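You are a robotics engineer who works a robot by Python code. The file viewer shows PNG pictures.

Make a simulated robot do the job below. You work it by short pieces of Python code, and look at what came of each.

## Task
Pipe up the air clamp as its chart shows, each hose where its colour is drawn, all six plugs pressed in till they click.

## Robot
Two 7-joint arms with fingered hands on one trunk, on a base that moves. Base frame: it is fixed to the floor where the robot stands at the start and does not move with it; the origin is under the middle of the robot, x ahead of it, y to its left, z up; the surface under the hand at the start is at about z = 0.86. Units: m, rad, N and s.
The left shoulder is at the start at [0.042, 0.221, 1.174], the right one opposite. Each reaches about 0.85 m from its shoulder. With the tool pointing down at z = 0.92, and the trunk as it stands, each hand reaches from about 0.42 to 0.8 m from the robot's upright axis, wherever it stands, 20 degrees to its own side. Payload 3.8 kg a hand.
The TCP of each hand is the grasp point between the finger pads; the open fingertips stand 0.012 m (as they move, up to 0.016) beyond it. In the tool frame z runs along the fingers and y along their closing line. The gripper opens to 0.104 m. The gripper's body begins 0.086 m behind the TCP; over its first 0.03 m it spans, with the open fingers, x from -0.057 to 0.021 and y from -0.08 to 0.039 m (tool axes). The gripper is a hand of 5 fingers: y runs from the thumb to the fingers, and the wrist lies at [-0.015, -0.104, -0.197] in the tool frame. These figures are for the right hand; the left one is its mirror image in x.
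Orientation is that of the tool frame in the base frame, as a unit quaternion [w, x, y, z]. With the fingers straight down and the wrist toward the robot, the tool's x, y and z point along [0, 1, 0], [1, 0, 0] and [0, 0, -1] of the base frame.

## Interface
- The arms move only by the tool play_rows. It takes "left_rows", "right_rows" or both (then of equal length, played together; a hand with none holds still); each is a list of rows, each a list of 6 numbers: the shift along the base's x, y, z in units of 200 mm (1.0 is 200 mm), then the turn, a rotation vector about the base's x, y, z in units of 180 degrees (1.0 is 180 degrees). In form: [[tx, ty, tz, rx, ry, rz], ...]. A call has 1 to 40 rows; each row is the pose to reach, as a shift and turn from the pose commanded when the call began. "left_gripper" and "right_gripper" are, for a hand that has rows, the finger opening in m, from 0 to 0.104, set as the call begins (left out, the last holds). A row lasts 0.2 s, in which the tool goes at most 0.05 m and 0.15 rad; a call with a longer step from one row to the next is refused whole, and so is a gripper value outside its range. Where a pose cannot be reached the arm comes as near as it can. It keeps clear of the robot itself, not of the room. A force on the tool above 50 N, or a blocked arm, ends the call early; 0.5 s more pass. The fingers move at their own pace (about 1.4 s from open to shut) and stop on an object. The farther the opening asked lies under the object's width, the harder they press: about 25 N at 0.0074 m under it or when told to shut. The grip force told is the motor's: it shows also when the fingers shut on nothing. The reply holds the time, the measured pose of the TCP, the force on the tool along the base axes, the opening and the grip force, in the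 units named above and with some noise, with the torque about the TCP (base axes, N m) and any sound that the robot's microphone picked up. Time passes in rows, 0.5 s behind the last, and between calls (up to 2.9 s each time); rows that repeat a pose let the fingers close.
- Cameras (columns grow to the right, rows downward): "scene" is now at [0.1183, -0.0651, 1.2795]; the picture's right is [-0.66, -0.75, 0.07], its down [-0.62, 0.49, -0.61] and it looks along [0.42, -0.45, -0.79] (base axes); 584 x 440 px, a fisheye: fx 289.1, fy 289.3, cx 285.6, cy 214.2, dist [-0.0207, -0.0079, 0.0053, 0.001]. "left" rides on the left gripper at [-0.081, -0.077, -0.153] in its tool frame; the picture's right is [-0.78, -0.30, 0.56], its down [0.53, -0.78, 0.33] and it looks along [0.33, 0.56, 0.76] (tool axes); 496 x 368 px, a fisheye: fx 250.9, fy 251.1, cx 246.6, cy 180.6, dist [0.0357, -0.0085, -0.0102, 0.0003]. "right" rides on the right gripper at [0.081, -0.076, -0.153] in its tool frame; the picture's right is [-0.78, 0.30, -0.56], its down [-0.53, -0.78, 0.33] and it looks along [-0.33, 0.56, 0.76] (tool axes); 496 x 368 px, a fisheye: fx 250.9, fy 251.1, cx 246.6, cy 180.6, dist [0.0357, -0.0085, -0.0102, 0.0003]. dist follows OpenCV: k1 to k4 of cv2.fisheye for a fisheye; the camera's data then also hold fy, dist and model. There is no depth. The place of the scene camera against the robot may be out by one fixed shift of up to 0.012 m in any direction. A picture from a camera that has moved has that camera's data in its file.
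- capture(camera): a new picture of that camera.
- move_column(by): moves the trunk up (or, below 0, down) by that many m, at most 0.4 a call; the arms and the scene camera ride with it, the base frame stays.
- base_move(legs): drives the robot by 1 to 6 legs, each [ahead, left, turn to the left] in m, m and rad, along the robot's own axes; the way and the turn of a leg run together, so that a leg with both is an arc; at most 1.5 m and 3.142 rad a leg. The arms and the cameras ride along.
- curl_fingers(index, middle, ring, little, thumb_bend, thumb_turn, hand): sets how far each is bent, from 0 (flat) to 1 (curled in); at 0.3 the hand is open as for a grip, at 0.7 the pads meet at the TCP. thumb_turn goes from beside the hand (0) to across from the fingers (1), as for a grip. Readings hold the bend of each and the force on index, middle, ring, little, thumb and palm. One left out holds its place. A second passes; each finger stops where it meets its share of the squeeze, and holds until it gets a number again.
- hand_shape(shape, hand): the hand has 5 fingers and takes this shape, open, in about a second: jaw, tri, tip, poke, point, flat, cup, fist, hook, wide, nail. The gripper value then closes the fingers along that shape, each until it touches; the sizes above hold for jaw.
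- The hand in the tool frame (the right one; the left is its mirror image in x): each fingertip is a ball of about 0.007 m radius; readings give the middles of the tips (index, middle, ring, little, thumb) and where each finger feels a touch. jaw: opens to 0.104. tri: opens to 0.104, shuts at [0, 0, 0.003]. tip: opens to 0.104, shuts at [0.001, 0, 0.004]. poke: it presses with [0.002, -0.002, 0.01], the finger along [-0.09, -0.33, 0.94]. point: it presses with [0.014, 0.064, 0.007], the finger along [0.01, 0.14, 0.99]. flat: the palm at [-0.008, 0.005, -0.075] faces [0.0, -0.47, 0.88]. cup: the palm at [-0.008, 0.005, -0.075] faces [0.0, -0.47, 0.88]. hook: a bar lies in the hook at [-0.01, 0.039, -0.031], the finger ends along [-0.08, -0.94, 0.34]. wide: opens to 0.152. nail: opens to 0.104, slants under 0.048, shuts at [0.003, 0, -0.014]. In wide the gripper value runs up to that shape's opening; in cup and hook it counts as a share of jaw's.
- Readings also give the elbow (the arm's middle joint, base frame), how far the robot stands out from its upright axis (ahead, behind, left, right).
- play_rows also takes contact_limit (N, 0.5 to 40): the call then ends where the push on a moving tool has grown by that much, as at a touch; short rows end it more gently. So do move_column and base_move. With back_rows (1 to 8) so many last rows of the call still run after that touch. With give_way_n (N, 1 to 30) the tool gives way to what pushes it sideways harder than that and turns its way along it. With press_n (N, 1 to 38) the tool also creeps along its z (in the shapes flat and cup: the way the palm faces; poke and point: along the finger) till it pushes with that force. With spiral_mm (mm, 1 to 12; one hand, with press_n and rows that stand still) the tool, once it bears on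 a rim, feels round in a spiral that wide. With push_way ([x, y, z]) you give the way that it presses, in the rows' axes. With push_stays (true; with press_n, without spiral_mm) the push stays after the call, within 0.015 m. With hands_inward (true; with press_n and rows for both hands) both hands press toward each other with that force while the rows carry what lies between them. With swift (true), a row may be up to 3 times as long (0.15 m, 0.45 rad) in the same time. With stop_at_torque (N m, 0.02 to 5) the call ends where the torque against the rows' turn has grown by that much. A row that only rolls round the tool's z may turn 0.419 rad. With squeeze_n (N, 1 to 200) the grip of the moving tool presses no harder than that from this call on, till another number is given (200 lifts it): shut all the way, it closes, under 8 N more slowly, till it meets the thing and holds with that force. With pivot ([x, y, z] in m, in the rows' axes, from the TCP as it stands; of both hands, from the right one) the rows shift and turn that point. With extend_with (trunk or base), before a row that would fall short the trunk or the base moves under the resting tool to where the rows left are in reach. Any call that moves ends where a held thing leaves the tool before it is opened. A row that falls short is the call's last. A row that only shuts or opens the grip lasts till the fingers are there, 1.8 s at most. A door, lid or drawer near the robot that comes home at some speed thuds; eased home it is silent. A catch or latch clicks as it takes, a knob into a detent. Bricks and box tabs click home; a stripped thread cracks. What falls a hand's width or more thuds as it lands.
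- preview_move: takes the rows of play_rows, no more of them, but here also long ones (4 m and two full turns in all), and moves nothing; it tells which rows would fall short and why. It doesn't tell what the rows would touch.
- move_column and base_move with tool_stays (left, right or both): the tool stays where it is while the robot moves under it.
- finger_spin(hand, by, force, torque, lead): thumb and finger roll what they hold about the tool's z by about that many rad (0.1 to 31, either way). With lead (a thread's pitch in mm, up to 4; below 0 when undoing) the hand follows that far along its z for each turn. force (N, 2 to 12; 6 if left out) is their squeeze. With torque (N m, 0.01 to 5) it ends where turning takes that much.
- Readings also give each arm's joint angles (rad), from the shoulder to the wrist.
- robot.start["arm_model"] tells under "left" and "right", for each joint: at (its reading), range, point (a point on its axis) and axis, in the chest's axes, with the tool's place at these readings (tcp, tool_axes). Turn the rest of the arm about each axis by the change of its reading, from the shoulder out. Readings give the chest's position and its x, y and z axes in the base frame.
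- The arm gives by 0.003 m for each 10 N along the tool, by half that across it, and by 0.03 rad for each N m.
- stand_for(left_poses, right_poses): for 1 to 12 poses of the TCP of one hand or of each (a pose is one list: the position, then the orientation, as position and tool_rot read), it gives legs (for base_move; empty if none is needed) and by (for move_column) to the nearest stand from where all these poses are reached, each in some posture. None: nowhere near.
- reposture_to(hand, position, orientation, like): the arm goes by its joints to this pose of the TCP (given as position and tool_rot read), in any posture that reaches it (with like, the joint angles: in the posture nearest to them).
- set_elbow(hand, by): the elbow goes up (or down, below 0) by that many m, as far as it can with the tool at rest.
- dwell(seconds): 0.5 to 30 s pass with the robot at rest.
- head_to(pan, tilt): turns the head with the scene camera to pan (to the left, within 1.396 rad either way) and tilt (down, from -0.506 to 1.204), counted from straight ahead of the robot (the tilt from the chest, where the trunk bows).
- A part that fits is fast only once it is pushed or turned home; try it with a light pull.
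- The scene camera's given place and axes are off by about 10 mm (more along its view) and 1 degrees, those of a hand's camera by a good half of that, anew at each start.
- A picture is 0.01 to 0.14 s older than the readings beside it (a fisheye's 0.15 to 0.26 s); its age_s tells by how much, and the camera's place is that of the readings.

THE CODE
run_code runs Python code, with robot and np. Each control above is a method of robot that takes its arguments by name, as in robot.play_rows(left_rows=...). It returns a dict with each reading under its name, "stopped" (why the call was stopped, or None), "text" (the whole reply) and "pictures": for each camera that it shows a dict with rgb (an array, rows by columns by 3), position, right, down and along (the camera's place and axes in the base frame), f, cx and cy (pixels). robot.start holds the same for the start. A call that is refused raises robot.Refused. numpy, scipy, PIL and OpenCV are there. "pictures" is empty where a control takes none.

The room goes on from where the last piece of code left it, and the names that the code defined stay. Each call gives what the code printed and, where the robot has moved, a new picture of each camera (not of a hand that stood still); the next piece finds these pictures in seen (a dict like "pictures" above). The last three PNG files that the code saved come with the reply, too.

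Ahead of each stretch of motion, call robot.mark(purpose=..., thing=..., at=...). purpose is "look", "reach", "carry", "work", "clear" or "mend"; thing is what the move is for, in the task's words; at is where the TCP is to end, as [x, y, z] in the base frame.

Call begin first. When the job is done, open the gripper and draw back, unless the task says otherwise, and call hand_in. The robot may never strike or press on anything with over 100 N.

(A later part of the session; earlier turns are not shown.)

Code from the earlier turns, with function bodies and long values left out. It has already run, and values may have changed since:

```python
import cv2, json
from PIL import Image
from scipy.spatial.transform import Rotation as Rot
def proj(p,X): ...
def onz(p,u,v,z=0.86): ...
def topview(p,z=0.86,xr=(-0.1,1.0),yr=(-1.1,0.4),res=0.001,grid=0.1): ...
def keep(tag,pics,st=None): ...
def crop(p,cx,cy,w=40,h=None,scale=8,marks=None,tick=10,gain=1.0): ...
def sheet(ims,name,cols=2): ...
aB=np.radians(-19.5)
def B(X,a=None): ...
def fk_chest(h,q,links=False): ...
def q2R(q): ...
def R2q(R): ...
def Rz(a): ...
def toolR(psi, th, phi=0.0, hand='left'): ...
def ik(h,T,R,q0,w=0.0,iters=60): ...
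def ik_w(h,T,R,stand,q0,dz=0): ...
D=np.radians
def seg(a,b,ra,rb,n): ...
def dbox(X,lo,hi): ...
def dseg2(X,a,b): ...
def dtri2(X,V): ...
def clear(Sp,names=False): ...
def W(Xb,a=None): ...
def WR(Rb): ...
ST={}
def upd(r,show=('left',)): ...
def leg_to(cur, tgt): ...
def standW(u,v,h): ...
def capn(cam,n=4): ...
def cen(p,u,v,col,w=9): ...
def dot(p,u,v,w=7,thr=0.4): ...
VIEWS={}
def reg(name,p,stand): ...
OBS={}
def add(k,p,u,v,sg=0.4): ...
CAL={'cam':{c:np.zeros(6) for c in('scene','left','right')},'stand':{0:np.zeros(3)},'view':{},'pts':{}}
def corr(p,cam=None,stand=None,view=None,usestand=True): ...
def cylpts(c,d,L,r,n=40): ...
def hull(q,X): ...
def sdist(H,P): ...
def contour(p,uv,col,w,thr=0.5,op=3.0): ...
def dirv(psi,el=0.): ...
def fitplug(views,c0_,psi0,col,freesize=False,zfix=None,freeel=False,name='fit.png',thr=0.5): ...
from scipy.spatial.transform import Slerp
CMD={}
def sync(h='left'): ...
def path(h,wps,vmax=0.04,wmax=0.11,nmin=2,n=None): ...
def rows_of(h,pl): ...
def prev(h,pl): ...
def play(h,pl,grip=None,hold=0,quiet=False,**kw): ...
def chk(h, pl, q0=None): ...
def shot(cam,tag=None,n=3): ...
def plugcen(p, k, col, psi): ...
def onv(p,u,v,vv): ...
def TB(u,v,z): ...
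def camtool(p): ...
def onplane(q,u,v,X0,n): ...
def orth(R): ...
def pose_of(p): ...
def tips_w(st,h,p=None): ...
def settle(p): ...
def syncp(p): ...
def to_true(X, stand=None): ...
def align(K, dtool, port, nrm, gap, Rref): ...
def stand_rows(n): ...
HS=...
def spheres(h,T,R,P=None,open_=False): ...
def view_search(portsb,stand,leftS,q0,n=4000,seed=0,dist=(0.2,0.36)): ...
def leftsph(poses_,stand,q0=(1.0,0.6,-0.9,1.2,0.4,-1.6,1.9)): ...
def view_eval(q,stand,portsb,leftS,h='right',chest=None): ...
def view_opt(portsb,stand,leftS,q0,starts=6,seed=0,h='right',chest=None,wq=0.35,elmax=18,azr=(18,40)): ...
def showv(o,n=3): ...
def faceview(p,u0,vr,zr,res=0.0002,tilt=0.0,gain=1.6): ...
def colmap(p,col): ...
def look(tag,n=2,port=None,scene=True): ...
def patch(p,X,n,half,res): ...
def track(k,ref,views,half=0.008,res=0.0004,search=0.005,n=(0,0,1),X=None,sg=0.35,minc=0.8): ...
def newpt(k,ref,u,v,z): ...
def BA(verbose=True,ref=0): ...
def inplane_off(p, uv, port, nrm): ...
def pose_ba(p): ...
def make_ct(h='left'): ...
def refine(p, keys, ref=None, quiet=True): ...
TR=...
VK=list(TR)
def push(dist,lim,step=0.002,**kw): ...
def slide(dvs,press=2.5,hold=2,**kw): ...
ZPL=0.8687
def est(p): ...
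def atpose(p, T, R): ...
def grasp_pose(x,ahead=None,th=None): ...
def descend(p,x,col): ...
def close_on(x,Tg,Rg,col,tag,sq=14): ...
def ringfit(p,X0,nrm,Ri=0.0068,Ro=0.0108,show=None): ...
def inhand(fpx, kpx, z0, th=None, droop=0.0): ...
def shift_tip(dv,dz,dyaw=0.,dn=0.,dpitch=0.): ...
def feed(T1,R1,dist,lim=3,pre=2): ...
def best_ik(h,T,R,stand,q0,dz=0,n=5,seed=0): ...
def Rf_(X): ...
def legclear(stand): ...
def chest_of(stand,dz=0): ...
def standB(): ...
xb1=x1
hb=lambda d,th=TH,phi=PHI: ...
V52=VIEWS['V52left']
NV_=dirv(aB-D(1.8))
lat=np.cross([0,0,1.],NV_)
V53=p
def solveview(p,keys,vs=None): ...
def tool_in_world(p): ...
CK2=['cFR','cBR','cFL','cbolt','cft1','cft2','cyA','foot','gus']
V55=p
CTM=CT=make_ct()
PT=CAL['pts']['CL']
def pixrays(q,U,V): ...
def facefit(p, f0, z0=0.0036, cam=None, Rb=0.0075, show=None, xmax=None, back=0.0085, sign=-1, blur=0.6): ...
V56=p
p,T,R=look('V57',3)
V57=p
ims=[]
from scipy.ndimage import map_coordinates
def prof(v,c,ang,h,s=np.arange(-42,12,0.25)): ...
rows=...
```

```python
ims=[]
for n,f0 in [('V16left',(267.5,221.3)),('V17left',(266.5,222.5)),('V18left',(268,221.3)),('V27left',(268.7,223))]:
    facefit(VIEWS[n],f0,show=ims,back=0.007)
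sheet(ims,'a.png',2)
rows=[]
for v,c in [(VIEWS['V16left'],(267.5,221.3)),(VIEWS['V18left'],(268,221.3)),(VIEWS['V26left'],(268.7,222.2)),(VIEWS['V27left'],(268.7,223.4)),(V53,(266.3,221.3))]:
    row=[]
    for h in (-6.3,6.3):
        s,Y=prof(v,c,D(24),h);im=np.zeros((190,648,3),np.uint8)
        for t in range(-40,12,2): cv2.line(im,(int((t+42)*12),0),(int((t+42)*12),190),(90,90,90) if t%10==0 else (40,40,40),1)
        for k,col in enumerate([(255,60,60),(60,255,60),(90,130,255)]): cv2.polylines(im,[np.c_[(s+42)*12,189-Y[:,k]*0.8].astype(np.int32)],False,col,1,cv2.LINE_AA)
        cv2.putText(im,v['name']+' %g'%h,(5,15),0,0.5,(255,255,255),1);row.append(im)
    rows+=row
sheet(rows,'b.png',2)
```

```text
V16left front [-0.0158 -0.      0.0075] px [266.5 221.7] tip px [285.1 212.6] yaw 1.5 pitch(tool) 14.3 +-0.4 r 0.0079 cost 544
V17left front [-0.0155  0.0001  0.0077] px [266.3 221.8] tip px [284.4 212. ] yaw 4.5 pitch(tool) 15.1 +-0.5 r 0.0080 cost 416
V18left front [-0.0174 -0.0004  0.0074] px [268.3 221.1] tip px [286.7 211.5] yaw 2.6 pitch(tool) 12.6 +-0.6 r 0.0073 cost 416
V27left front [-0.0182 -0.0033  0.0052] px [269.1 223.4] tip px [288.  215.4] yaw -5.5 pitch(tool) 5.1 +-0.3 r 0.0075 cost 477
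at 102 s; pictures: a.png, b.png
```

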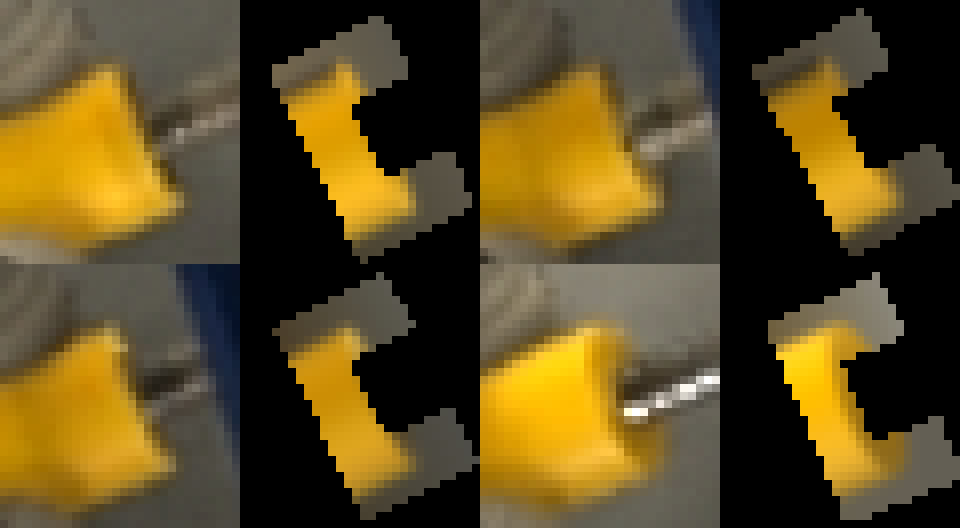

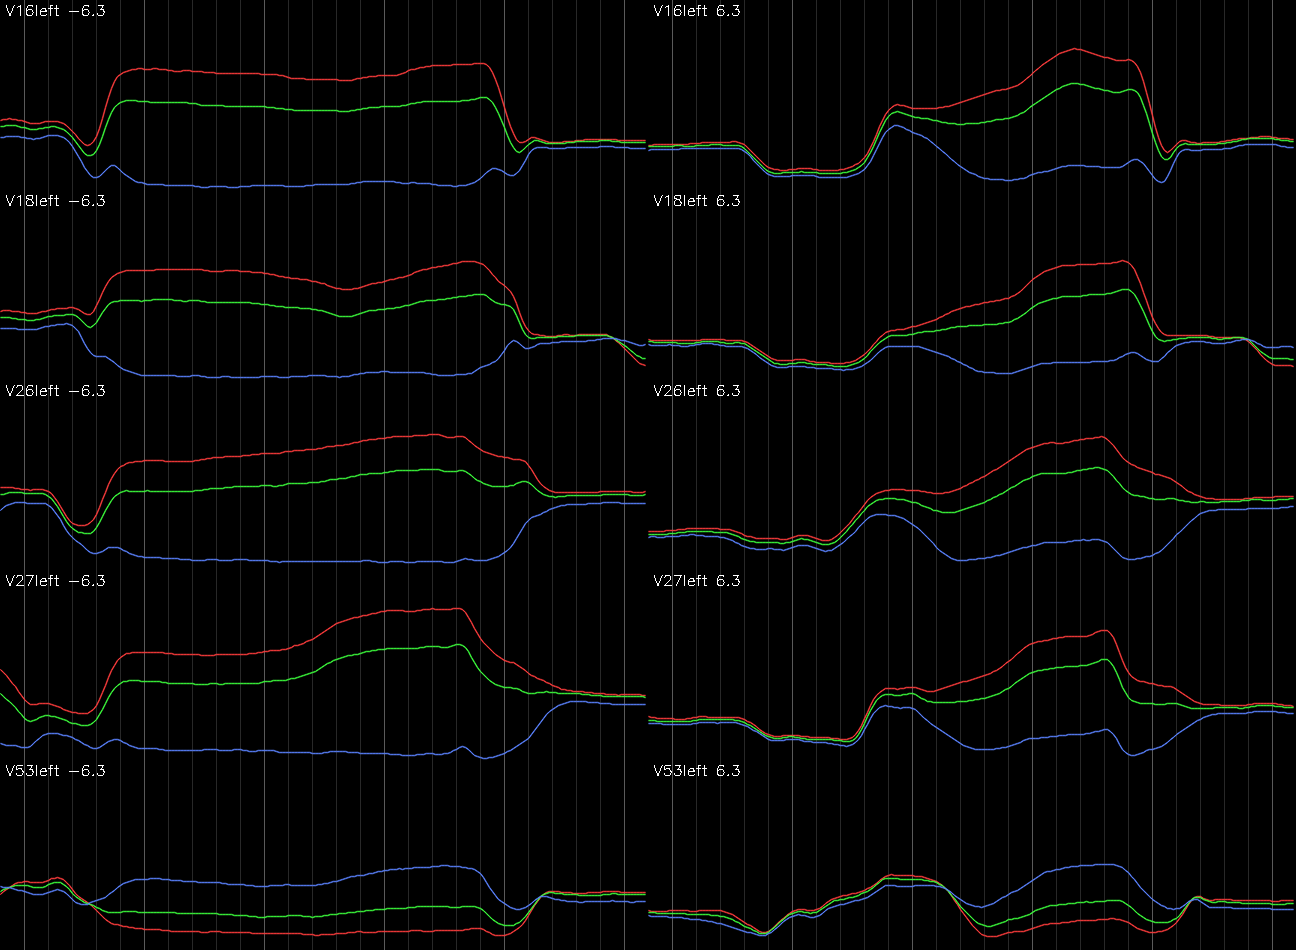

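```python
Kt=np.array([-0.0322,-0.002,0.0090])
T1,R1=shift_tip(-0.0002,0.0005,D(-1.0),dpitch=D(4.5))
T0,R0=CMD['left'];sl=Slerp([0,1],Rot.from_matrix([R0,R1]))
pl=[(T0+(T1-T0)*s,sl(s).as_matrix()) for s in (0.5,1.0)]
for i,(rr,a) in enumerate([(0.7,110),(1.3,80),(1.5,40),(1.5,0),(1.5,-40),(1.5,-80),(1.5,-120),(1.5,-160),(1.5,160),(1.4,125),(0.7,110),(0,0)]):
    pl.append((T1+lat*rr*0.001*np.cos(D(a))+np.array([0,0,rr*0.001*np.sin(D(a))]),R1))
rp=robot.preview_move(left_rows=rows_of('left',pl+[(T1+NV_*0.018,R1)]));print(rp['text'][:200])
if rp['text'].startswith('every'):
    r=play('left',pl,press_n=2.0,push_way=[float(x) for x in NV_])
    d=(np.array(r['left_position'])-T1)@NV_;print('sank %.1f'%(d*1000));CMD['left']=(T1+NV_*d,R1)
    p,T,R=look('V58',3);print(B(T))
    sheet([crop(p,262,222,40,25,15,gain=1.6,tick=5)],'b.png',1)
```

```text
every row is in reach
left fingertips at the last pose, as now bent (base frame): [[0.344, -0.702, 0.907], [0.329, -0.697, 0.906], [0.297, -0.706, 0.971], [0.286, -0.703, 0.973], [0.33, -0.722, 0.907]
t=105.8 stopped=None
left pos [ 0.3153 -0.7026  0.9098] bench [ 0.5317 -0.5571  0.9098] F [-2.6, 1.3, 1.0] Fb [-2.9  0.4  1. ] T [-0.03, 0.02, 0.04] open 0.0128 grip 14.2 ff [5.4, 5.8, 0.0, 0.0, 10.1, 0.0]
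   q [1.283, 0.625, -1.532, 1.272, 0.972, -1.923, 2.766] elbow_b [ 0.332 -0.392  1.178]
{'left_touch': [[-0.0085, 0.0071, 0.0049], [0.0079, 0.0069, 0.0032], None, None, [0.0009, -0.0073, 0.0033]], "left joints allow a turn about the tool's z of": [2.443, -0.349], 'stops so far': 1}
   n=14 err_b [-0.0006 -0.0004  0.0007] rot [ 0.003 -0.004 -0.003]
sank -0.6
[ 0.5303 -0.5572  0.9079]
at 106 s; pictures: scene, left, b.png
```

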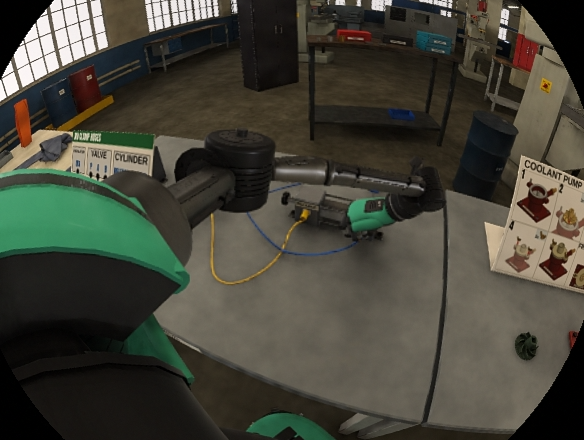

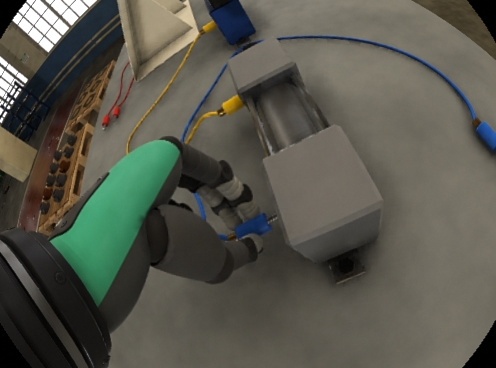

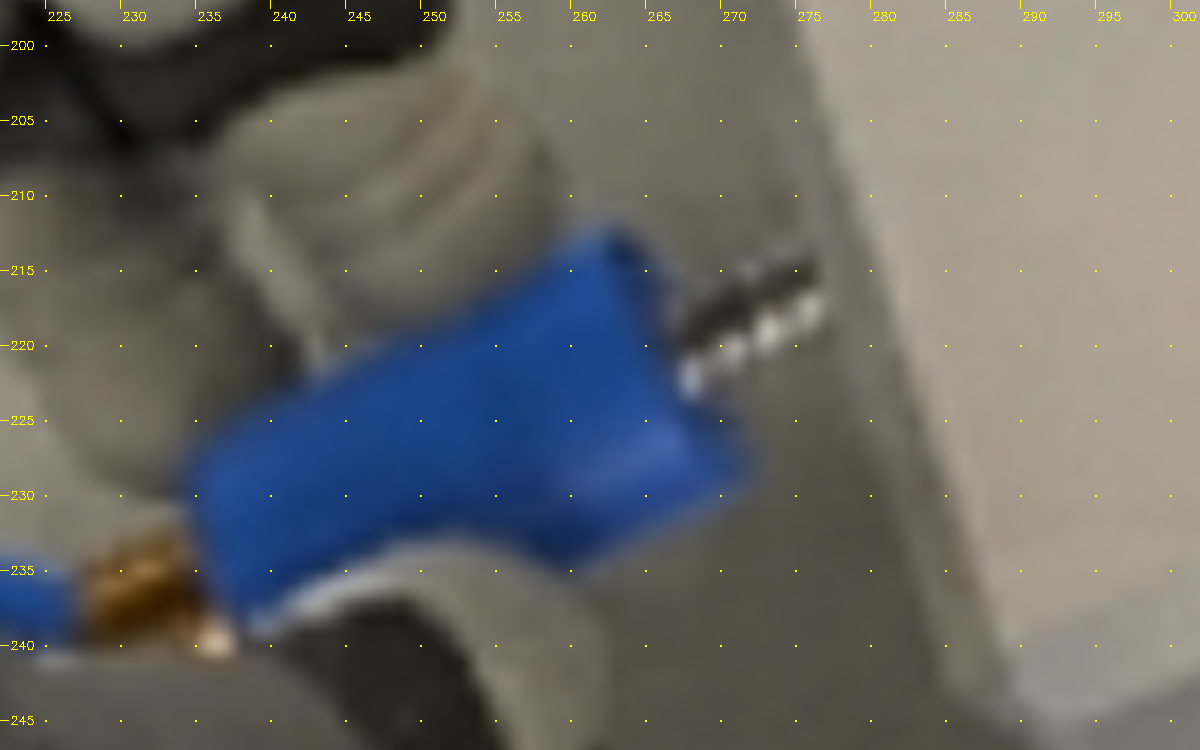

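```python
V58=p
def trk(p,keys,minc=0.75,se2=None):
    for k in keys:
        rf,h,rs,se=TR[k];print(k,track(k,rf,[p],half=h,res=rs,search=se2 or se,sg=0.5,minc=minc),end=' ')
    print()
trk(p,['cFR','cBR','cFL','cbolt','cft1','gus'])
solveview(p,CK2,np.array([0.001]*3+[0.003]*3))
ims=[];F_,K_,d_=facefit(p,(267.3,220.8),show=ims,back=0.008)
Tw,Rw=tool_in_world(p);e=Tw+Rw@K_-PT;print('   tool',B(Tw),'tip-port n,lat,z',np.round(1000*np.array([e@NV_,e@lat,e[2]]),1),'dir',B(Rw@d_))
q=corr(p);mk=[tuple(proj(q,PT-NV_*s))+((255,0,0),) for s in (0,0.004,0.008,0.012,0.016,0.028,0.04)]+[tuple(proj(q,CAL['pts'][k])) for k in ('cFR','cFL')]
Image.fromarray(crop(p,270,200,45,55,9,gain=1.6,tick=5,marks=mk)).save('a.png')
v=V52;q=corr(v);mk=[tuple(proj(q,PT))+((255,0,0),)]+[tuple(proj(q,CAL['pts'][k])) for k in ('cFR','cFL')]
Image.fromarray(crop(v,400,110,45,42,11,gain=1.6,tick=5,marks=mk)).save('b.png')
```

```text
cFR [('V58left', 0.99)] cBR [('V58left', 0.96)] cFL [('V58left', 0.95)] cbolt [('V58left', 0.9)] cft1 [('V58left', 0.95)] gus [('V58left', 0.95)] 
view V58left cost 4.3 [ 0.8 -0.3  1.1] [-0.1  0.3 -1.3] {'cFR': [-0.1, 0.1], 'cBR': [1.2, -0.1], 'cFL': [-0.1, -0.2], 'cbolt': [0.1, -0.1], 'cft1': [-1.2, 0.1], 'gus': [0.1, 0.1]}
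V58left front [-0.0172 -0.0006  0.0066] px [267.7 221.3] tip px [285.9 211.4] yaw 2.2 pitch(tool) 10.1 +-0.5 r 0.0075 cost 356
   tool [ 0.5314 -0.5574  0.909 ] tip-port n,lat,z [-0.5  2.7  0.3] dir [ 0.997   0.0744 -0.0215]
at 106 s; pictures: a.png, b.png
```

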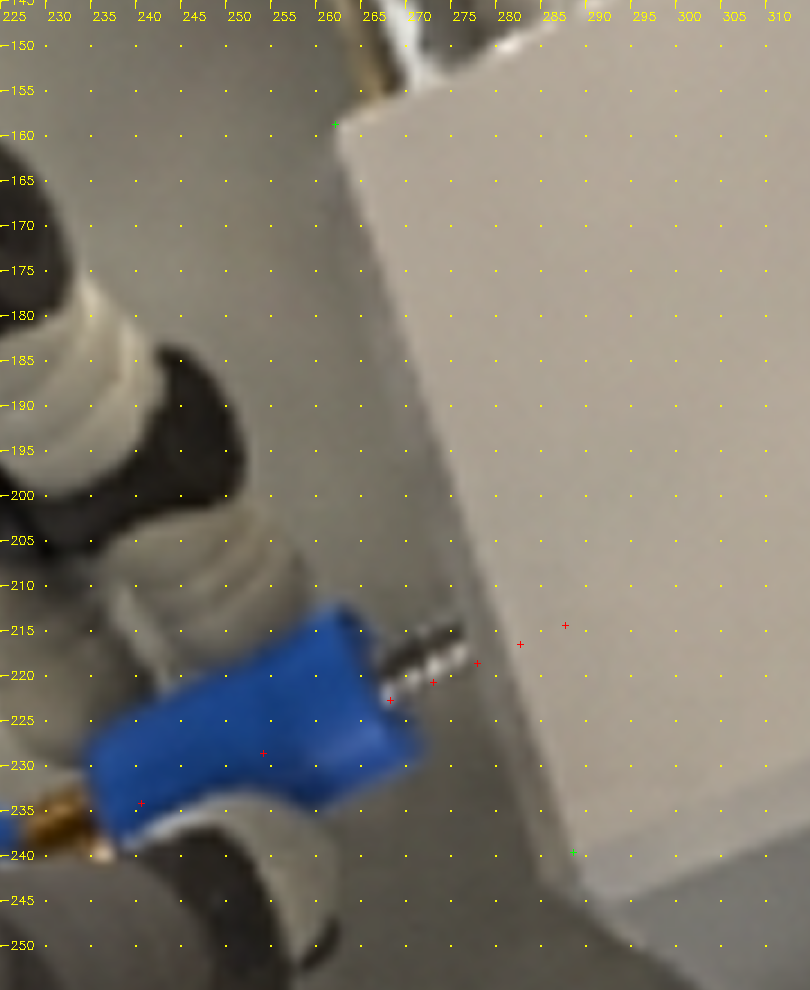

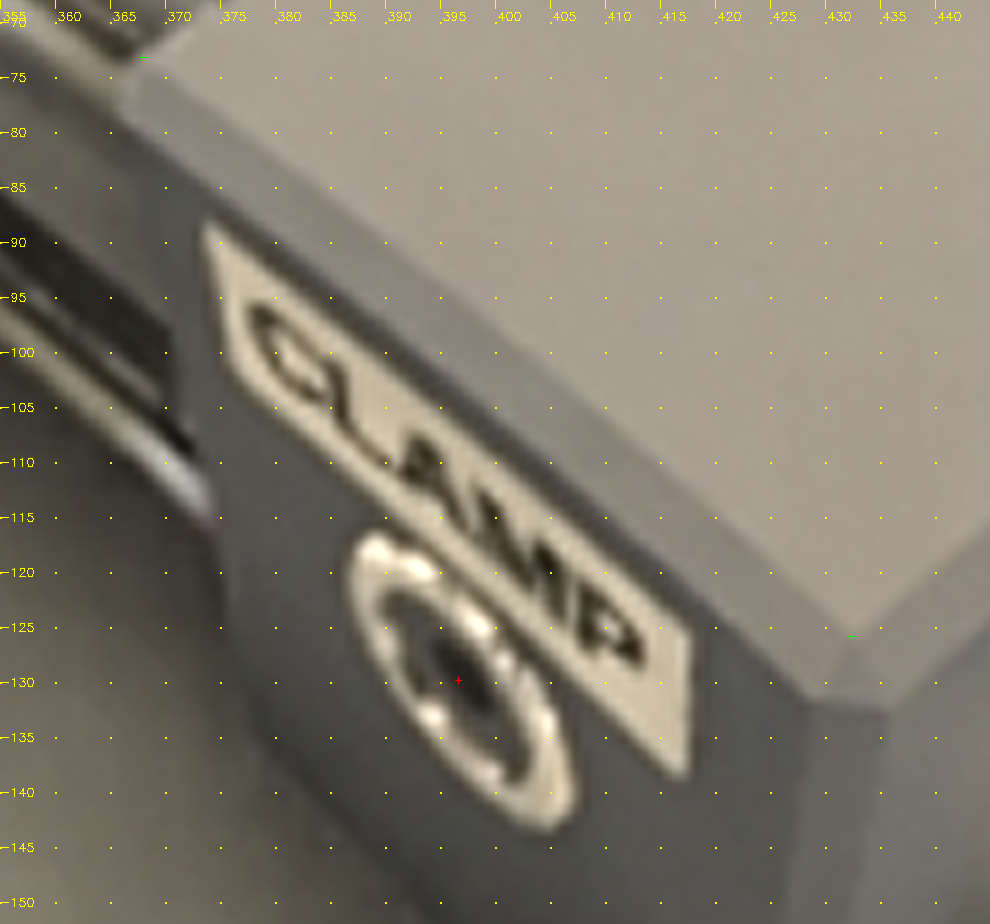

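```python
robot.mark(purpose='mend',thing='blue hose plug, line up again at CLAMP',at=[float(v) for v in CMD['left'][0]-NV_*0.005])
Kt=K_.copy()
Ta,Ra=shift_tip(0,0,dn=-0.003);T1,R1=shift_tip(-0.002,0.0,D(-1.5),dn=-0.0055)
r=play('left',[(Ta,Ra),(T1,R1)],hold=1)
p,T,R=look('V59',4);V59=p
trk(p,['cFR','cBR','cFL','cbolt','cft1','gus'])
solveview(p,CK2,np.array([0.001]*3+[0.003]*3))
ims=[];F_,K_,d_=facefit(p,(267.3,220.8),show=ims,back=0.008)
Tw,Rw=tool_in_world(p);e=Tw+Rw@K_-PT;print('   tool',B(Tw),'tip-port n,lat,z',np.round(1000*np.array([e@NV_,e@lat,e[2]]),1),'dir',B(Rw@d_))
q=corr(p);mk=[tuple(proj(q,PT-NV_*s))+((255,0,0),) for s in (0,0.006,0.012,0.0216,0.034,0.046)]+[tuple(proj(q,CAL['pts'][k])) for k in ('cFR','cFL')]
Image.fromarray(crop(p,265,222,40,25,15,gain=1.6,tick=5,marks=mk)).save('a.png')
```

```text
t=106.6 stopped=None
left pos [ 0.3103 -0.7024  0.9088] bench [ 0.527  -0.5585  0.9088] F [-0.3, 1.0, 0.4] Fb [-0.6  0.8  0.4] T [-0.02, 0.02, 0.02] open 0.0097 grip 14.3 ff [5.0, 5.0, 0.0, 0.0, 9.9, 0.0]
   q [1.278, 0.641, -1.536, 1.318, 0.963, -1.923, 2.772] elbow_b [ 0.329 -0.389  1.179]
{'left_touch': [[-0.0086, 0.0067, 0.0054], [0.0076, 0.0068, 0.0034], None, None, [0.0001, -0.0081, 0.0055]], "left joints allow a turn about the tool's z of": [2.443, -0.349], 'stops so far': 1}
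   n=3 err_b [ 0.0008 -0.001  -0.0003] rot [-0.    -0.005 -0.005]
cFR [('V59left', 0.98)] cBR [('V59left', 0.97)] cFL [('V59left', 0.94)] cbolt [('V59left', 0.9)] cft1 [('V59left', 0.97)] gus [('V59left', 0.96)] 
view V59left cost 1.9 [0.7 0.4 0.2] [ 0.7 -0.1  1.4] {'cFR': [-0.2, -0.1], 'cBR': [0.8, 0.0], 'cFL': [-0.0, 0.2], 'cbolt': [-0.2, 0.0], 'cft1': [-0.1, -0.4], 'gus': [-0.1, 0.2]}
V59left front [-0.0176 -0.0005  0.0061] px [267.6 220.8] tip px [286.1 211.4] yaw -0.1 pitch(tool) 8.2 +-0.6 r 0.0072 cost 349
   tool [ 0.527  -0.558   0.9087] tip-port n,lat,z [-4.6  0.6  1.1] dir [0.9999 0.0113 0.0111]
at 107 s; pictures: scene, left, a.png
```

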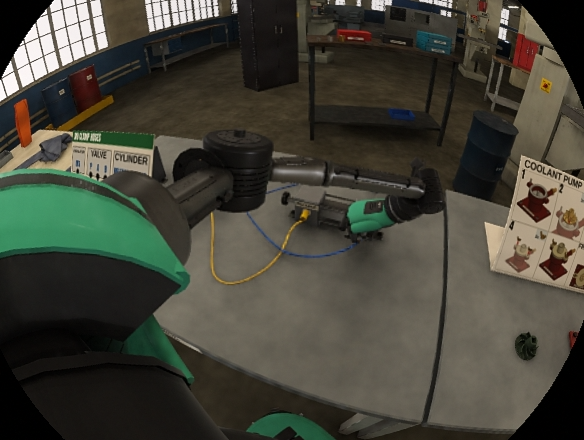

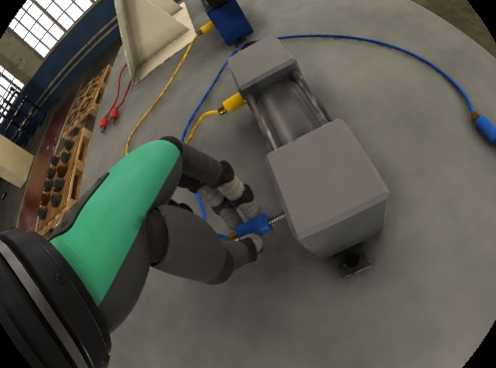

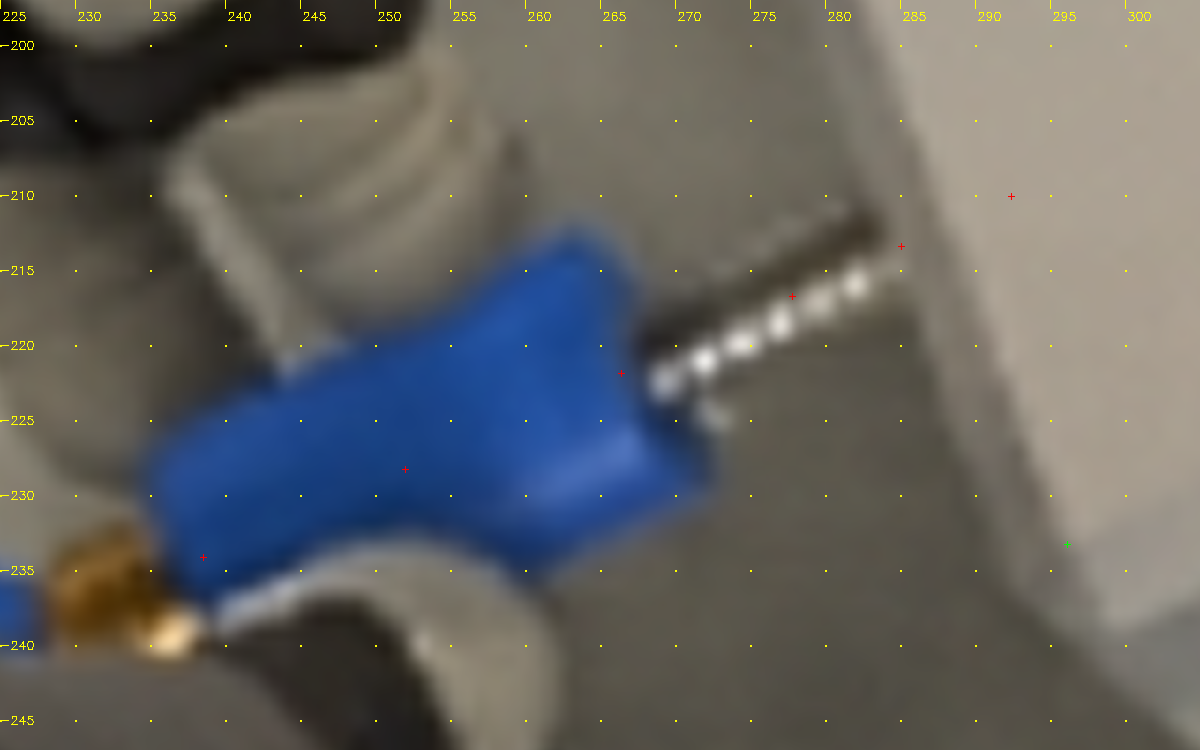

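```python
robot.mark(purpose='work',thing='blue hose plug into cylinder CLAMP',at=[float(v) for v in CMD['left'][0]+NV_*0.021])
Kt=K_.copy()
T1,R1=shift_tip(-0.0002,0,dn=0.001)
r,d=feed(T1,R1,0.010,lim=3,pre=0)
p,T,R=look('V60',3);V60=p
trk(p,['cFR','cBR','cFL','cbolt','cft1','gus'])
solveview(p,CK2,np.array([0.001]*3+[0.003]*3))
ims=[];F_,K_,d_=facefit(p,(267.3,220.8),show=ims,back=0.008)
Tw,Rw=tool_in_world(p);e=Tw+Rw@K_-PT;print('   tool',B(Tw),'tip-port n,lat,z',np.round(1000*np.array([e@NV_,e@lat,e[2]]),1),'dir',B(Rw@d_))
q=corr(p);mk=[tuple(proj(q,PT-NV_*s))+((255,0,0),) for s in (0,0.006,0.012,0.0156,0.028,0.04)]+[tuple(proj(q,CAL['pts'][k])) for k in ('cFR','cFL')]
Image.fromarray(crop(p,265,222,40,25,15,gain=1.6,tick=5,marks=mk)).save('a.png')
```

```text
t=108.3 stopped=stopped in row 5 (left hand): the force on the tool changed by as much as was asked; the commanded pose now lies on the row's line, as far along as the tool got
left pos [ 0.319  -0.7068  0.9086] bench [ 0.5366 -0.5598  0.9086] F [-0.1, 1.0, 0.4] Fb [-0.4  0.9  0.4] T [0.0, -0.01, 0.04] open 0.0091 grip 14.2 ff [6.1, 4.6, 0.0, 0.0, 10.0, 0.1]
   q [1.283, 0.623, -1.532, 1.267, 0.955, -1.909, 2.742] elbow_b [ 0.333 -0.395  1.18 ]
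{'left_touch': [[-0.0096, 0.0063, 0.0045], [0.0086, 0.007, 0.0045], None, None, [0.0001, -0.0069, 0.0049]], "left joints allow a turn about the tool's z of": [2.443, -0.349], 'stops so far': 1, 'stopped in row 5 (left hand)': "the force on the tool changed by as much as was asked; the commanded pose now lies on the row's line, as far along as the tool got"}
   n=5 err_b [-0.0005 -0.0017 -0.0005] rot [ 0.004 -0.006 -0.003]
   went 9.5 mm of 10.0 None
cFR [('V60left', 0.99)] cBR [('V60left', 0.96)] cFL [('V60left', 0.9)] cbolt [('V60left', 0.95)] cft1 [('V60left', 0.96)] gus [('V60left', 0.95)] 
view V60left cost 4.4 [ 0.   0.3 -0.3] [-0.2  1.8 -1.4] {'cFR': [-0.5, -0.1], 'cBR': [0.3, 0.4], 'cFL': [1.0, -0.3], 'cbolt': [0.1, 0.0], 'cft1': [-1.2, -0.1], 'gus': [-0.1, 0.2]}
V60left front [-0.018  -0.0019  0.0047] px [267.8 221.7] tip px [286.1 212.4] yaw -1.9 pitch(tool) 3.6 +-0.4 r 0.0073 cost 373
   tool [ 0.536  -0.5586  0.909 ] tip-port n,lat,z [ 4.7 -1.6  3.9] dir [ 0.9958 -0.0247  0.0882]
at 108 s; pictures: scene, left, a.png
```

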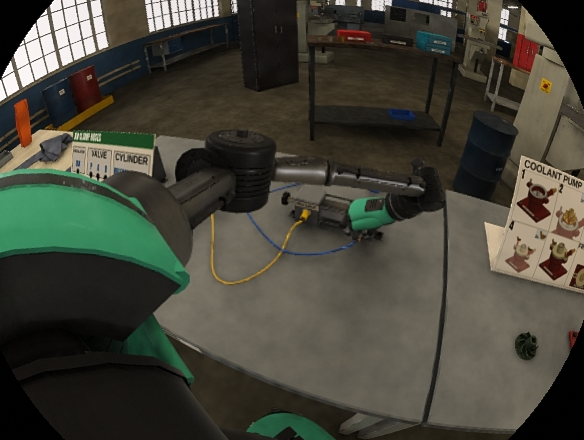

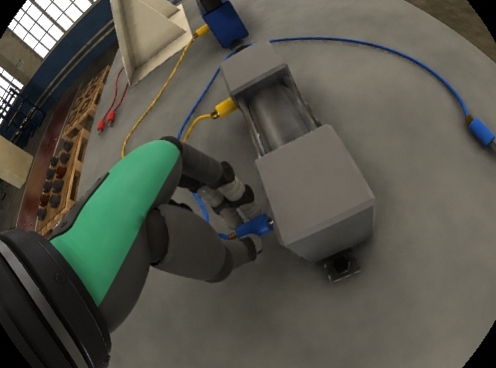

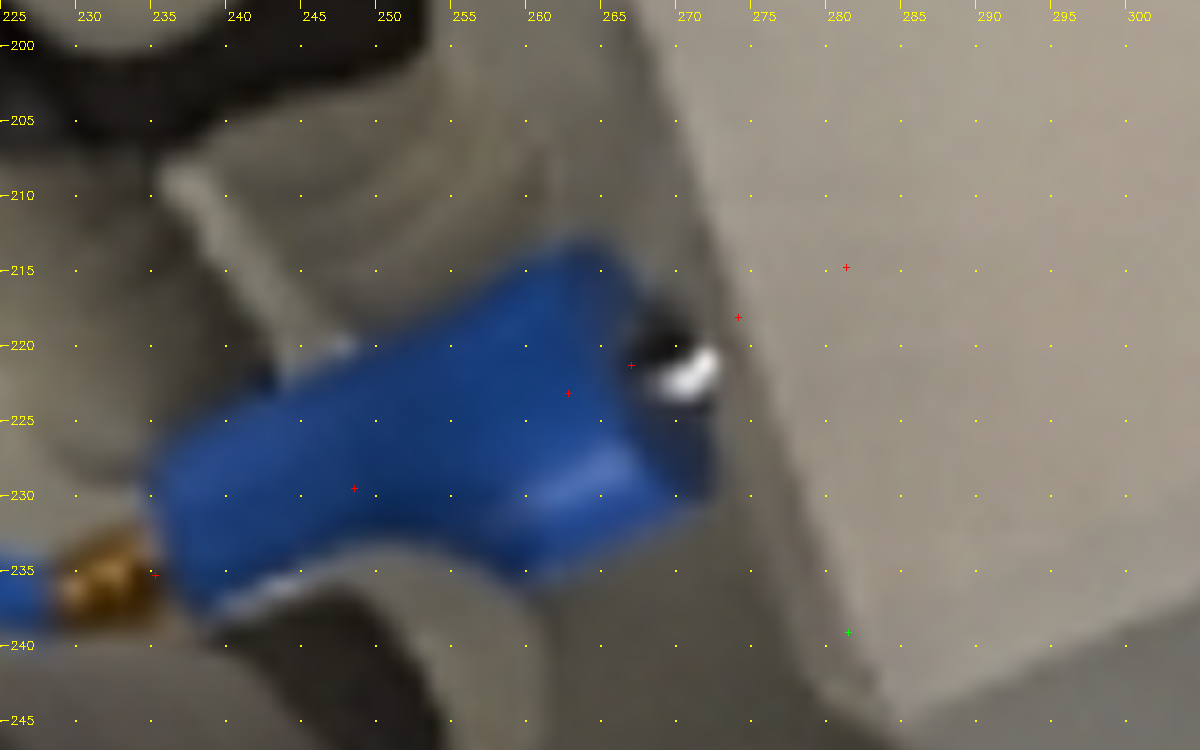

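```python
print(ST['left_fingertips'])
T0,R0=CMD['left']
pl=[(T0+NV_*0.002*(i+1)+np.array([0,0,0.0012*min(1,(i+1)/2)]),R0) for i in range(9)]
r=play('left',pl,contact_limit=19,squeeze_n=20);print(r.get('heard'))
d=(np.array(r['left_position'])-T0)@NV_;print('went %.1f'%(d*1000))
if r['stopped']: CMD['left']=(T0+NV_*d+[0,0,0.0012],R0)
p,T,R=look('V61',3);print(B(T),r['left_fingertips'])
Image.fromarray(crop(p,255,222,40,25,15,gain=1.6,tick=5)).save('a.png')
```

```text
[[-0.0091, 0.0112, 0.004], [0.0096, 0.0117, 0.0042], [0.0258, -0.0053, -0.0656], [0.0374, -0.0057, -0.07], [-0.0002, -0.0118, 0.0029]]
t=110.7 stopped=None
left pos [ 0.3319 -0.71    0.9114] bench [ 0.5499 -0.5585  0.9114] F [-10.1, 5.7, 3.0] Fb [-11.4   2.    3. ] T [0.02, 0.1, 0.07] open 0.0079 grip 19.8 ff [9.3, 10.7, 0.0, 0.1, 17.4, 0.1]
   q [1.293, 0.586, -1.531, 1.175, 0.948, -1.892, 2.683] elbow_b [ 0.33  -0.405  1.177]
{'left_touch': [[-0.0076, 0.0062, 0.0058], [0.009, 0.0068, 0.0052], None, None, [0.0025, -0.0068, 0.0047]], "left joints allow a turn about the tool's z of": [2.443, -0.524], 'heard': 'snap', 'stops so far': 1}
   n=9 err_b [-0.0048  0.0002  0.0011] rot [ 0.004  0.    -0.   ]
snap
went 13.2
[ 0.5487 -0.5586  0.9116] [[-0.0092, 0.0101, 0.0029], [0.0089, 0.0115, 0.0038], [0.0258, -0.0053, -0.0656], [0.0374, -0.0057, -0.07], [0.0023, -0.0119, 0.0017]]
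at 111 s; pictures: scene, left, a.png
```

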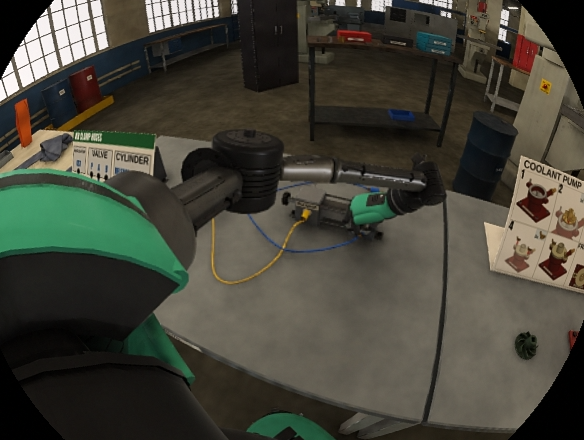

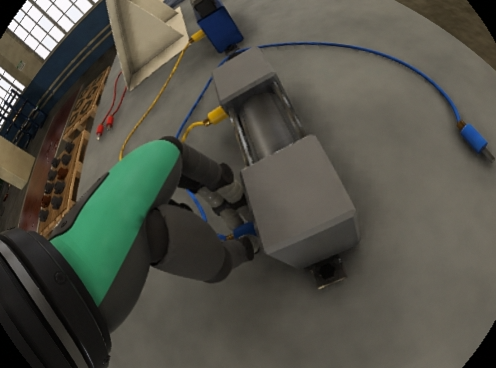

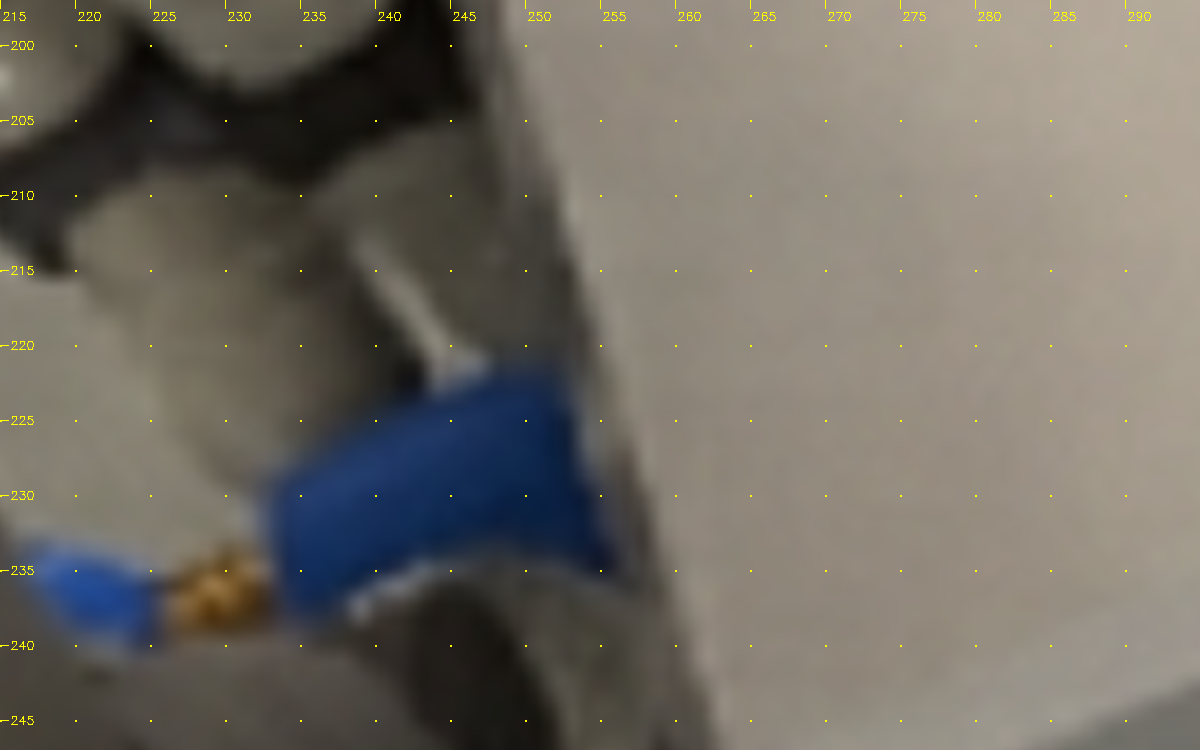

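```python
T0,R0=CMD['left']
robot.mark(purpose='work',thing='blue hose plug in CLAMP, light pull to check',at=[float(v) for v in T0-NV_*0.008])
r=play('left',[(T0-NV_*s-np.array([0,0,0.0005]),R0) for s in (0.003,0.006,0.008)],hold=2)
print(B(np.array(r['left_mean force'])),r.get('heard'))
```

```text
t=111.7 stopped=None
left pos [ 0.3296 -0.7102  0.9103] bench [ 0.5478 -0.5594  0.9103] F [0.7, 0.3, 2.6] Fb [0.6 0.5 2.6] T [0.04, 0.03, -0.04] open 0.0078 grip 19.6 ff [7.8, 9.8, 0.0, 0.1, 16.0, 0.0]
   q [1.29, 0.6, -1.527, 1.208, 0.942, -1.899, 2.702] elbow_b [ 0.334 -0.399  1.18 ]
{'left_mean force': [0.65, 1.05, 2.58], 'left_touch': [[-0.0091, 0.0063, 0.0045], [0.008, 0.007, 0.0047], None, None, [-0.0001, -0.0069, 0.0048]], 'right_mean force': [-0.74, -0.27, -0.06], "left joints allow a turn about the tool's z of": [2.443, -0.524], 'stops so far': 1}
   n=5 err_b [ 0.0011 -0.001   0.0005] rot [ 0.004 -0.006 -0.003]
[0.2622 1.2067 2.58  ] None
at 112 s; pictures: scene
```

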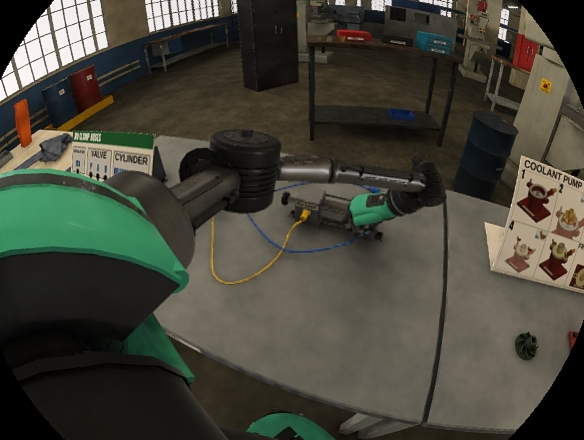

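```python
T0,R0=CMD['left']
r=play('left',[(T0-NV_*s,R0) for s in (0.002,0.004)],hold=2)
print(B(np.array(r['left_mean force'])),r.get('heard'))
p,T,R=look('V62',2);print(B(T))
Image.fromarray(crop(p,255,222,40,25,15,gain=1.6,tick=5)).save('a.png')
```

```text
t=112.7 stopped=None
left pos [ 0.3259 -0.7106  0.9114] bench [ 0.5444 -0.5611  0.9114] F [4.3, -2.1, 1.3] Fb [ 4.8 -0.5  1.3] T [-0.03, -0.08, -0.04] open 0.0076 grip 19.8 ff [8.5, 7.3, 0.1, 0.1, 13.8, 0.1]
   q [1.286, 0.607, -1.524, 1.23, 0.942, -1.906, 2.716] elbow_b [ 0.331 -0.399  1.178]
{'left_mean force': [4.73, -0.62, 1.2], 'left_touch': [[-0.009, 0.0061, 0.005], [0.0055, 0.0063, 0.0056], None, None, [-0.0036, -0.008, 0.0052]], 'right_mean force': [0.12, 0.08, 0.24], "left joints allow a turn about the tool's z of": [2.443, -0.524], 'stops so far': 1}
   n=4 err_b [ 0.0017 -0.0028  0.0016] rot [ 0.004 -0.01  -0.001]
[4.6657 0.9945 1.2   ] None
[ 0.5433 -0.5614  0.9104]
at 113 s; pictures: scene, left, a.png
```

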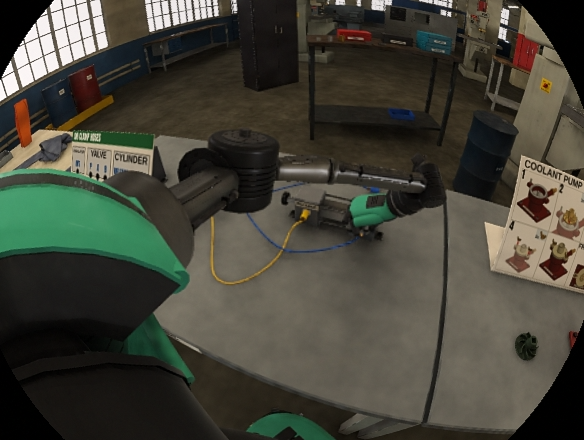

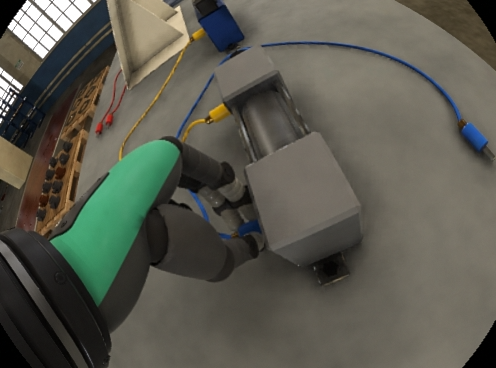

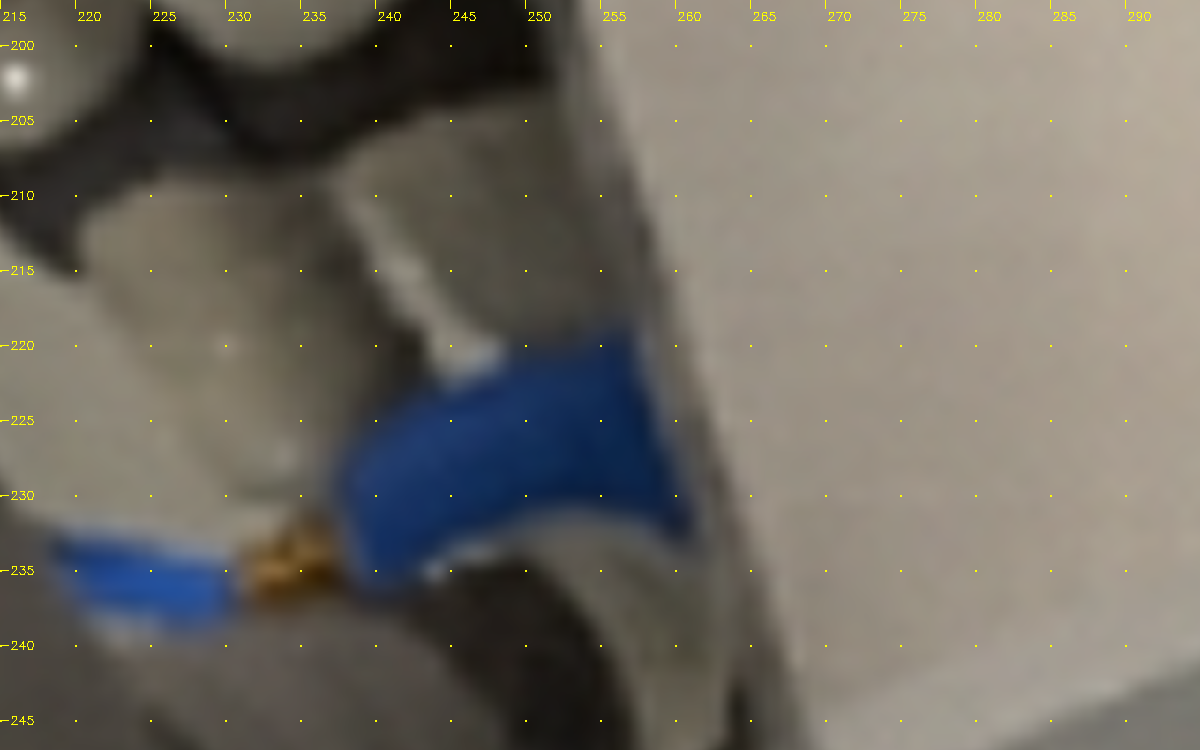

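```python
trk(p,['cFR','cBR','cbolt','gus'],se2=0.006);solveview(p,CK2,np.array([0.001]*3+[0.003]*3))
c_=onz(corr(p),475,137,ZPL)
xb1=fitplug([p],c_,xb1[3],'b',zfix=ZPL,name='b.png')
Tg,Rg=grasp_pose(xb1)
sb=standB();q0=np.array(ST['left_joint angles'])
portA=to_true(CAL['pts']['A'])
K0=np.array([-0.0326,-0.001,0.0085]);d0=np.array([-0.99,-0.02,0.14]);d0/=np.linalg.norm(d0)
for dz in (-0.08,-0.11,-0.14):
    for k,(T,R) in dict(b1=(Tg,Rg),pre=(Tg+[0,0,0.03],Rg),A0=align(K0,d0,portA,NV_,0.09,hb(-1.8)),A=align(K0,d0,portA,NV_,-0.016,hb(-1.8))).items():
        q,e,P=best_ik('left',B(T),Rz(-aB)@R,sb,q0,dz)
        c=clear(spheres('left',B(T),Rz(-aB)@R,P),True)
        print(dz,k,'e %.4f'%e,np.round(q,2),'elbow',np.round(P[3],2),{a:b for a,b in c.items() if b[0]<0.04 and a!='table'})
print({k:np.round(B(CAL['pts'][k]),4) for k in VK}, HS)
```

```text
cFR [('V62left', 0.96)] cBR [('V62left', 0.95)] cbolt [('V62left', 0.91)] gus [('V62left', 0.95, 'x')] 
view V62left cost 20.8 [ 1.3  1.4 -0.6] [ 2.7 -0.9  1.1] {'cFR': [1.3, 8.3], 'cBR': [-0.2, -0.5], 'cbolt': [-0.5, -0.5]}
plug [ 0.5325 -0.7908  0.8686] bench [ 0.7659 -0.5676  0.8686] psi_b -85.7 el -0.0 L 0.0250 r 0.0074 cost 2.9
-0.08 b1 e 0.0002 [ 1.49  0.58 -1.56  0.61  1.13 -0.82  0.8 ] elbow [ 0.36 -0.42  1.12] {}
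-0.08 pre e 0.0002 [ 1.54  0.61 -1.54  0.67  1.11 -0.88  0.8 ] elbow [ 0.36 -0.41  1.14] {}
-0.08 A0 e 0.0000 [ 1.27  2.   -1.52  1.93  0.94 -1.42  2.18] elbow [ 0.11 -0.13  1.21] {'chart': (0.01, 18)}
-0.08 A e 0.0001 [ 1.23  1.66 -1.37  1.5   0.94 -1.45  2.04] elbow [ 0.2  -0.16  1.18] {'valve': (0.0, 13), 'valvetop': (0.009, 12)}
-0.11 b1 e 0.0003 [ 1.68  0.65 -1.83  0.76  1.28 -0.82  0.89] elbow [ 0.36 -0.4   1.13] {}
-0.11 pre e 0.0001 [ 1.61  0.68 -1.53  0.8   1.09 -0.95  0.83] elbow [ 0.36 -0.39  1.12] {}
-0.11 A0 e 0.0000 [ 1.33  2.06 -1.46  1.97  0.96 -1.47  2.11] elbow [ 0.1  -0.14  1.19] {'chart': (0.01, 18)}
-0.11 A e 0.0003 [ 1.28  1.71 -1.32  1.54  0.95 -1.51  1.99] elbow [ 0.2  -0.16  1.15] {'valve': (0.0, 13), 'valvetop': (0.009, 12)}
-0.14 b1 e 0.0000 [ 1.63  0.72 -1.53  0.87  1.07 -0.97  0.86] elbow [ 0.37 -0.38  1.09] {}
-0.14 pre e 0.0001 [ 1.7   0.73 -1.55  0.88  1.11 -1.01  0.85] elbow [ 0.37 -0.38  1.1 ] {}
-0.14 A0 e 0.0002 [ 1.39  2.1  -1.4   1.99  1.   -1.53  2.05] elbow [ 0.1  -0.14  1.16] {'chart': (0.01, 18)}
-0.14 A e 0.0000 [ 1.33  1.75 -1.27  1.57  0.95 -1.57  1.94] elbow [ 0.19 -0.16  1.13] {'valve': (0.0, 13), 'valvetop': (0.009, 12)}
{'sil2': array([ 0.6062, -0.1468,  0.9813]), 'vbolt': array([ 0.6008, -0.2084,  0.8665]), 'vcorR': array([ 0.6312, -0.1953,  0.9333]), 'vcorF': array([ 0.5789, -0.194 ,  0.9361]), 'gus': array([0.5154, 0.0123, 0.8629]), 'gus2': array([0.5124, 0.2636, 0.8625]), 'footL': array([0.5225, 0.3516, 0.8628])} [[ 0.     -0.045  -0.11    0.018 ]
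 [ 0.     -0.042  -0.09    0.016 ]
 [ 0.     -0.039  -0.07    0.014 ]
 [ 0.     -0.036  -0.05    0.012 ]
 [ 0.     -0.036  -0.05    0.012 ]
 [ 0.     -0.029  -0.0323  0.0103]
 [ 0.     -0.022  -0.0147  0.0087]
 [ 0.     -0.015   0.003   0.007 ]
 [ 0.013   0.025  -0.075   0.011 ]
 [ 0.012   0.028  -0.0575  0.01  ]
 [ 0.011   0.031  -0.04    0.009 ]
 [ 0.011   0.031  -0.04    0.009 ]
 [ 0.01    0.022  -0.018   0.008 ]
 [ 0.009   0.013   0.004   0.007 ]
 [-0.047   0.02   -0.08    0.011 ]
 [-0.0465  0.016  -0.0575  0.01  ]
 [-0.046   0.012  -0.035   0.009 ]
 [-0.018  -0.025  -0.11    0.034 ]
 [-0.018   0.005  -0.095   0.03  ]
 [-0.015  -0.06   -0.138   0.036 ]
 [-0.015  -0.082  -0.168   0.036 ]
 [-0.015  -0.104  -0.197   0.045 ]
 [ 0.085  -0.083  -0.162   0.025 ]]
at 113 s; pictures: b.png
```

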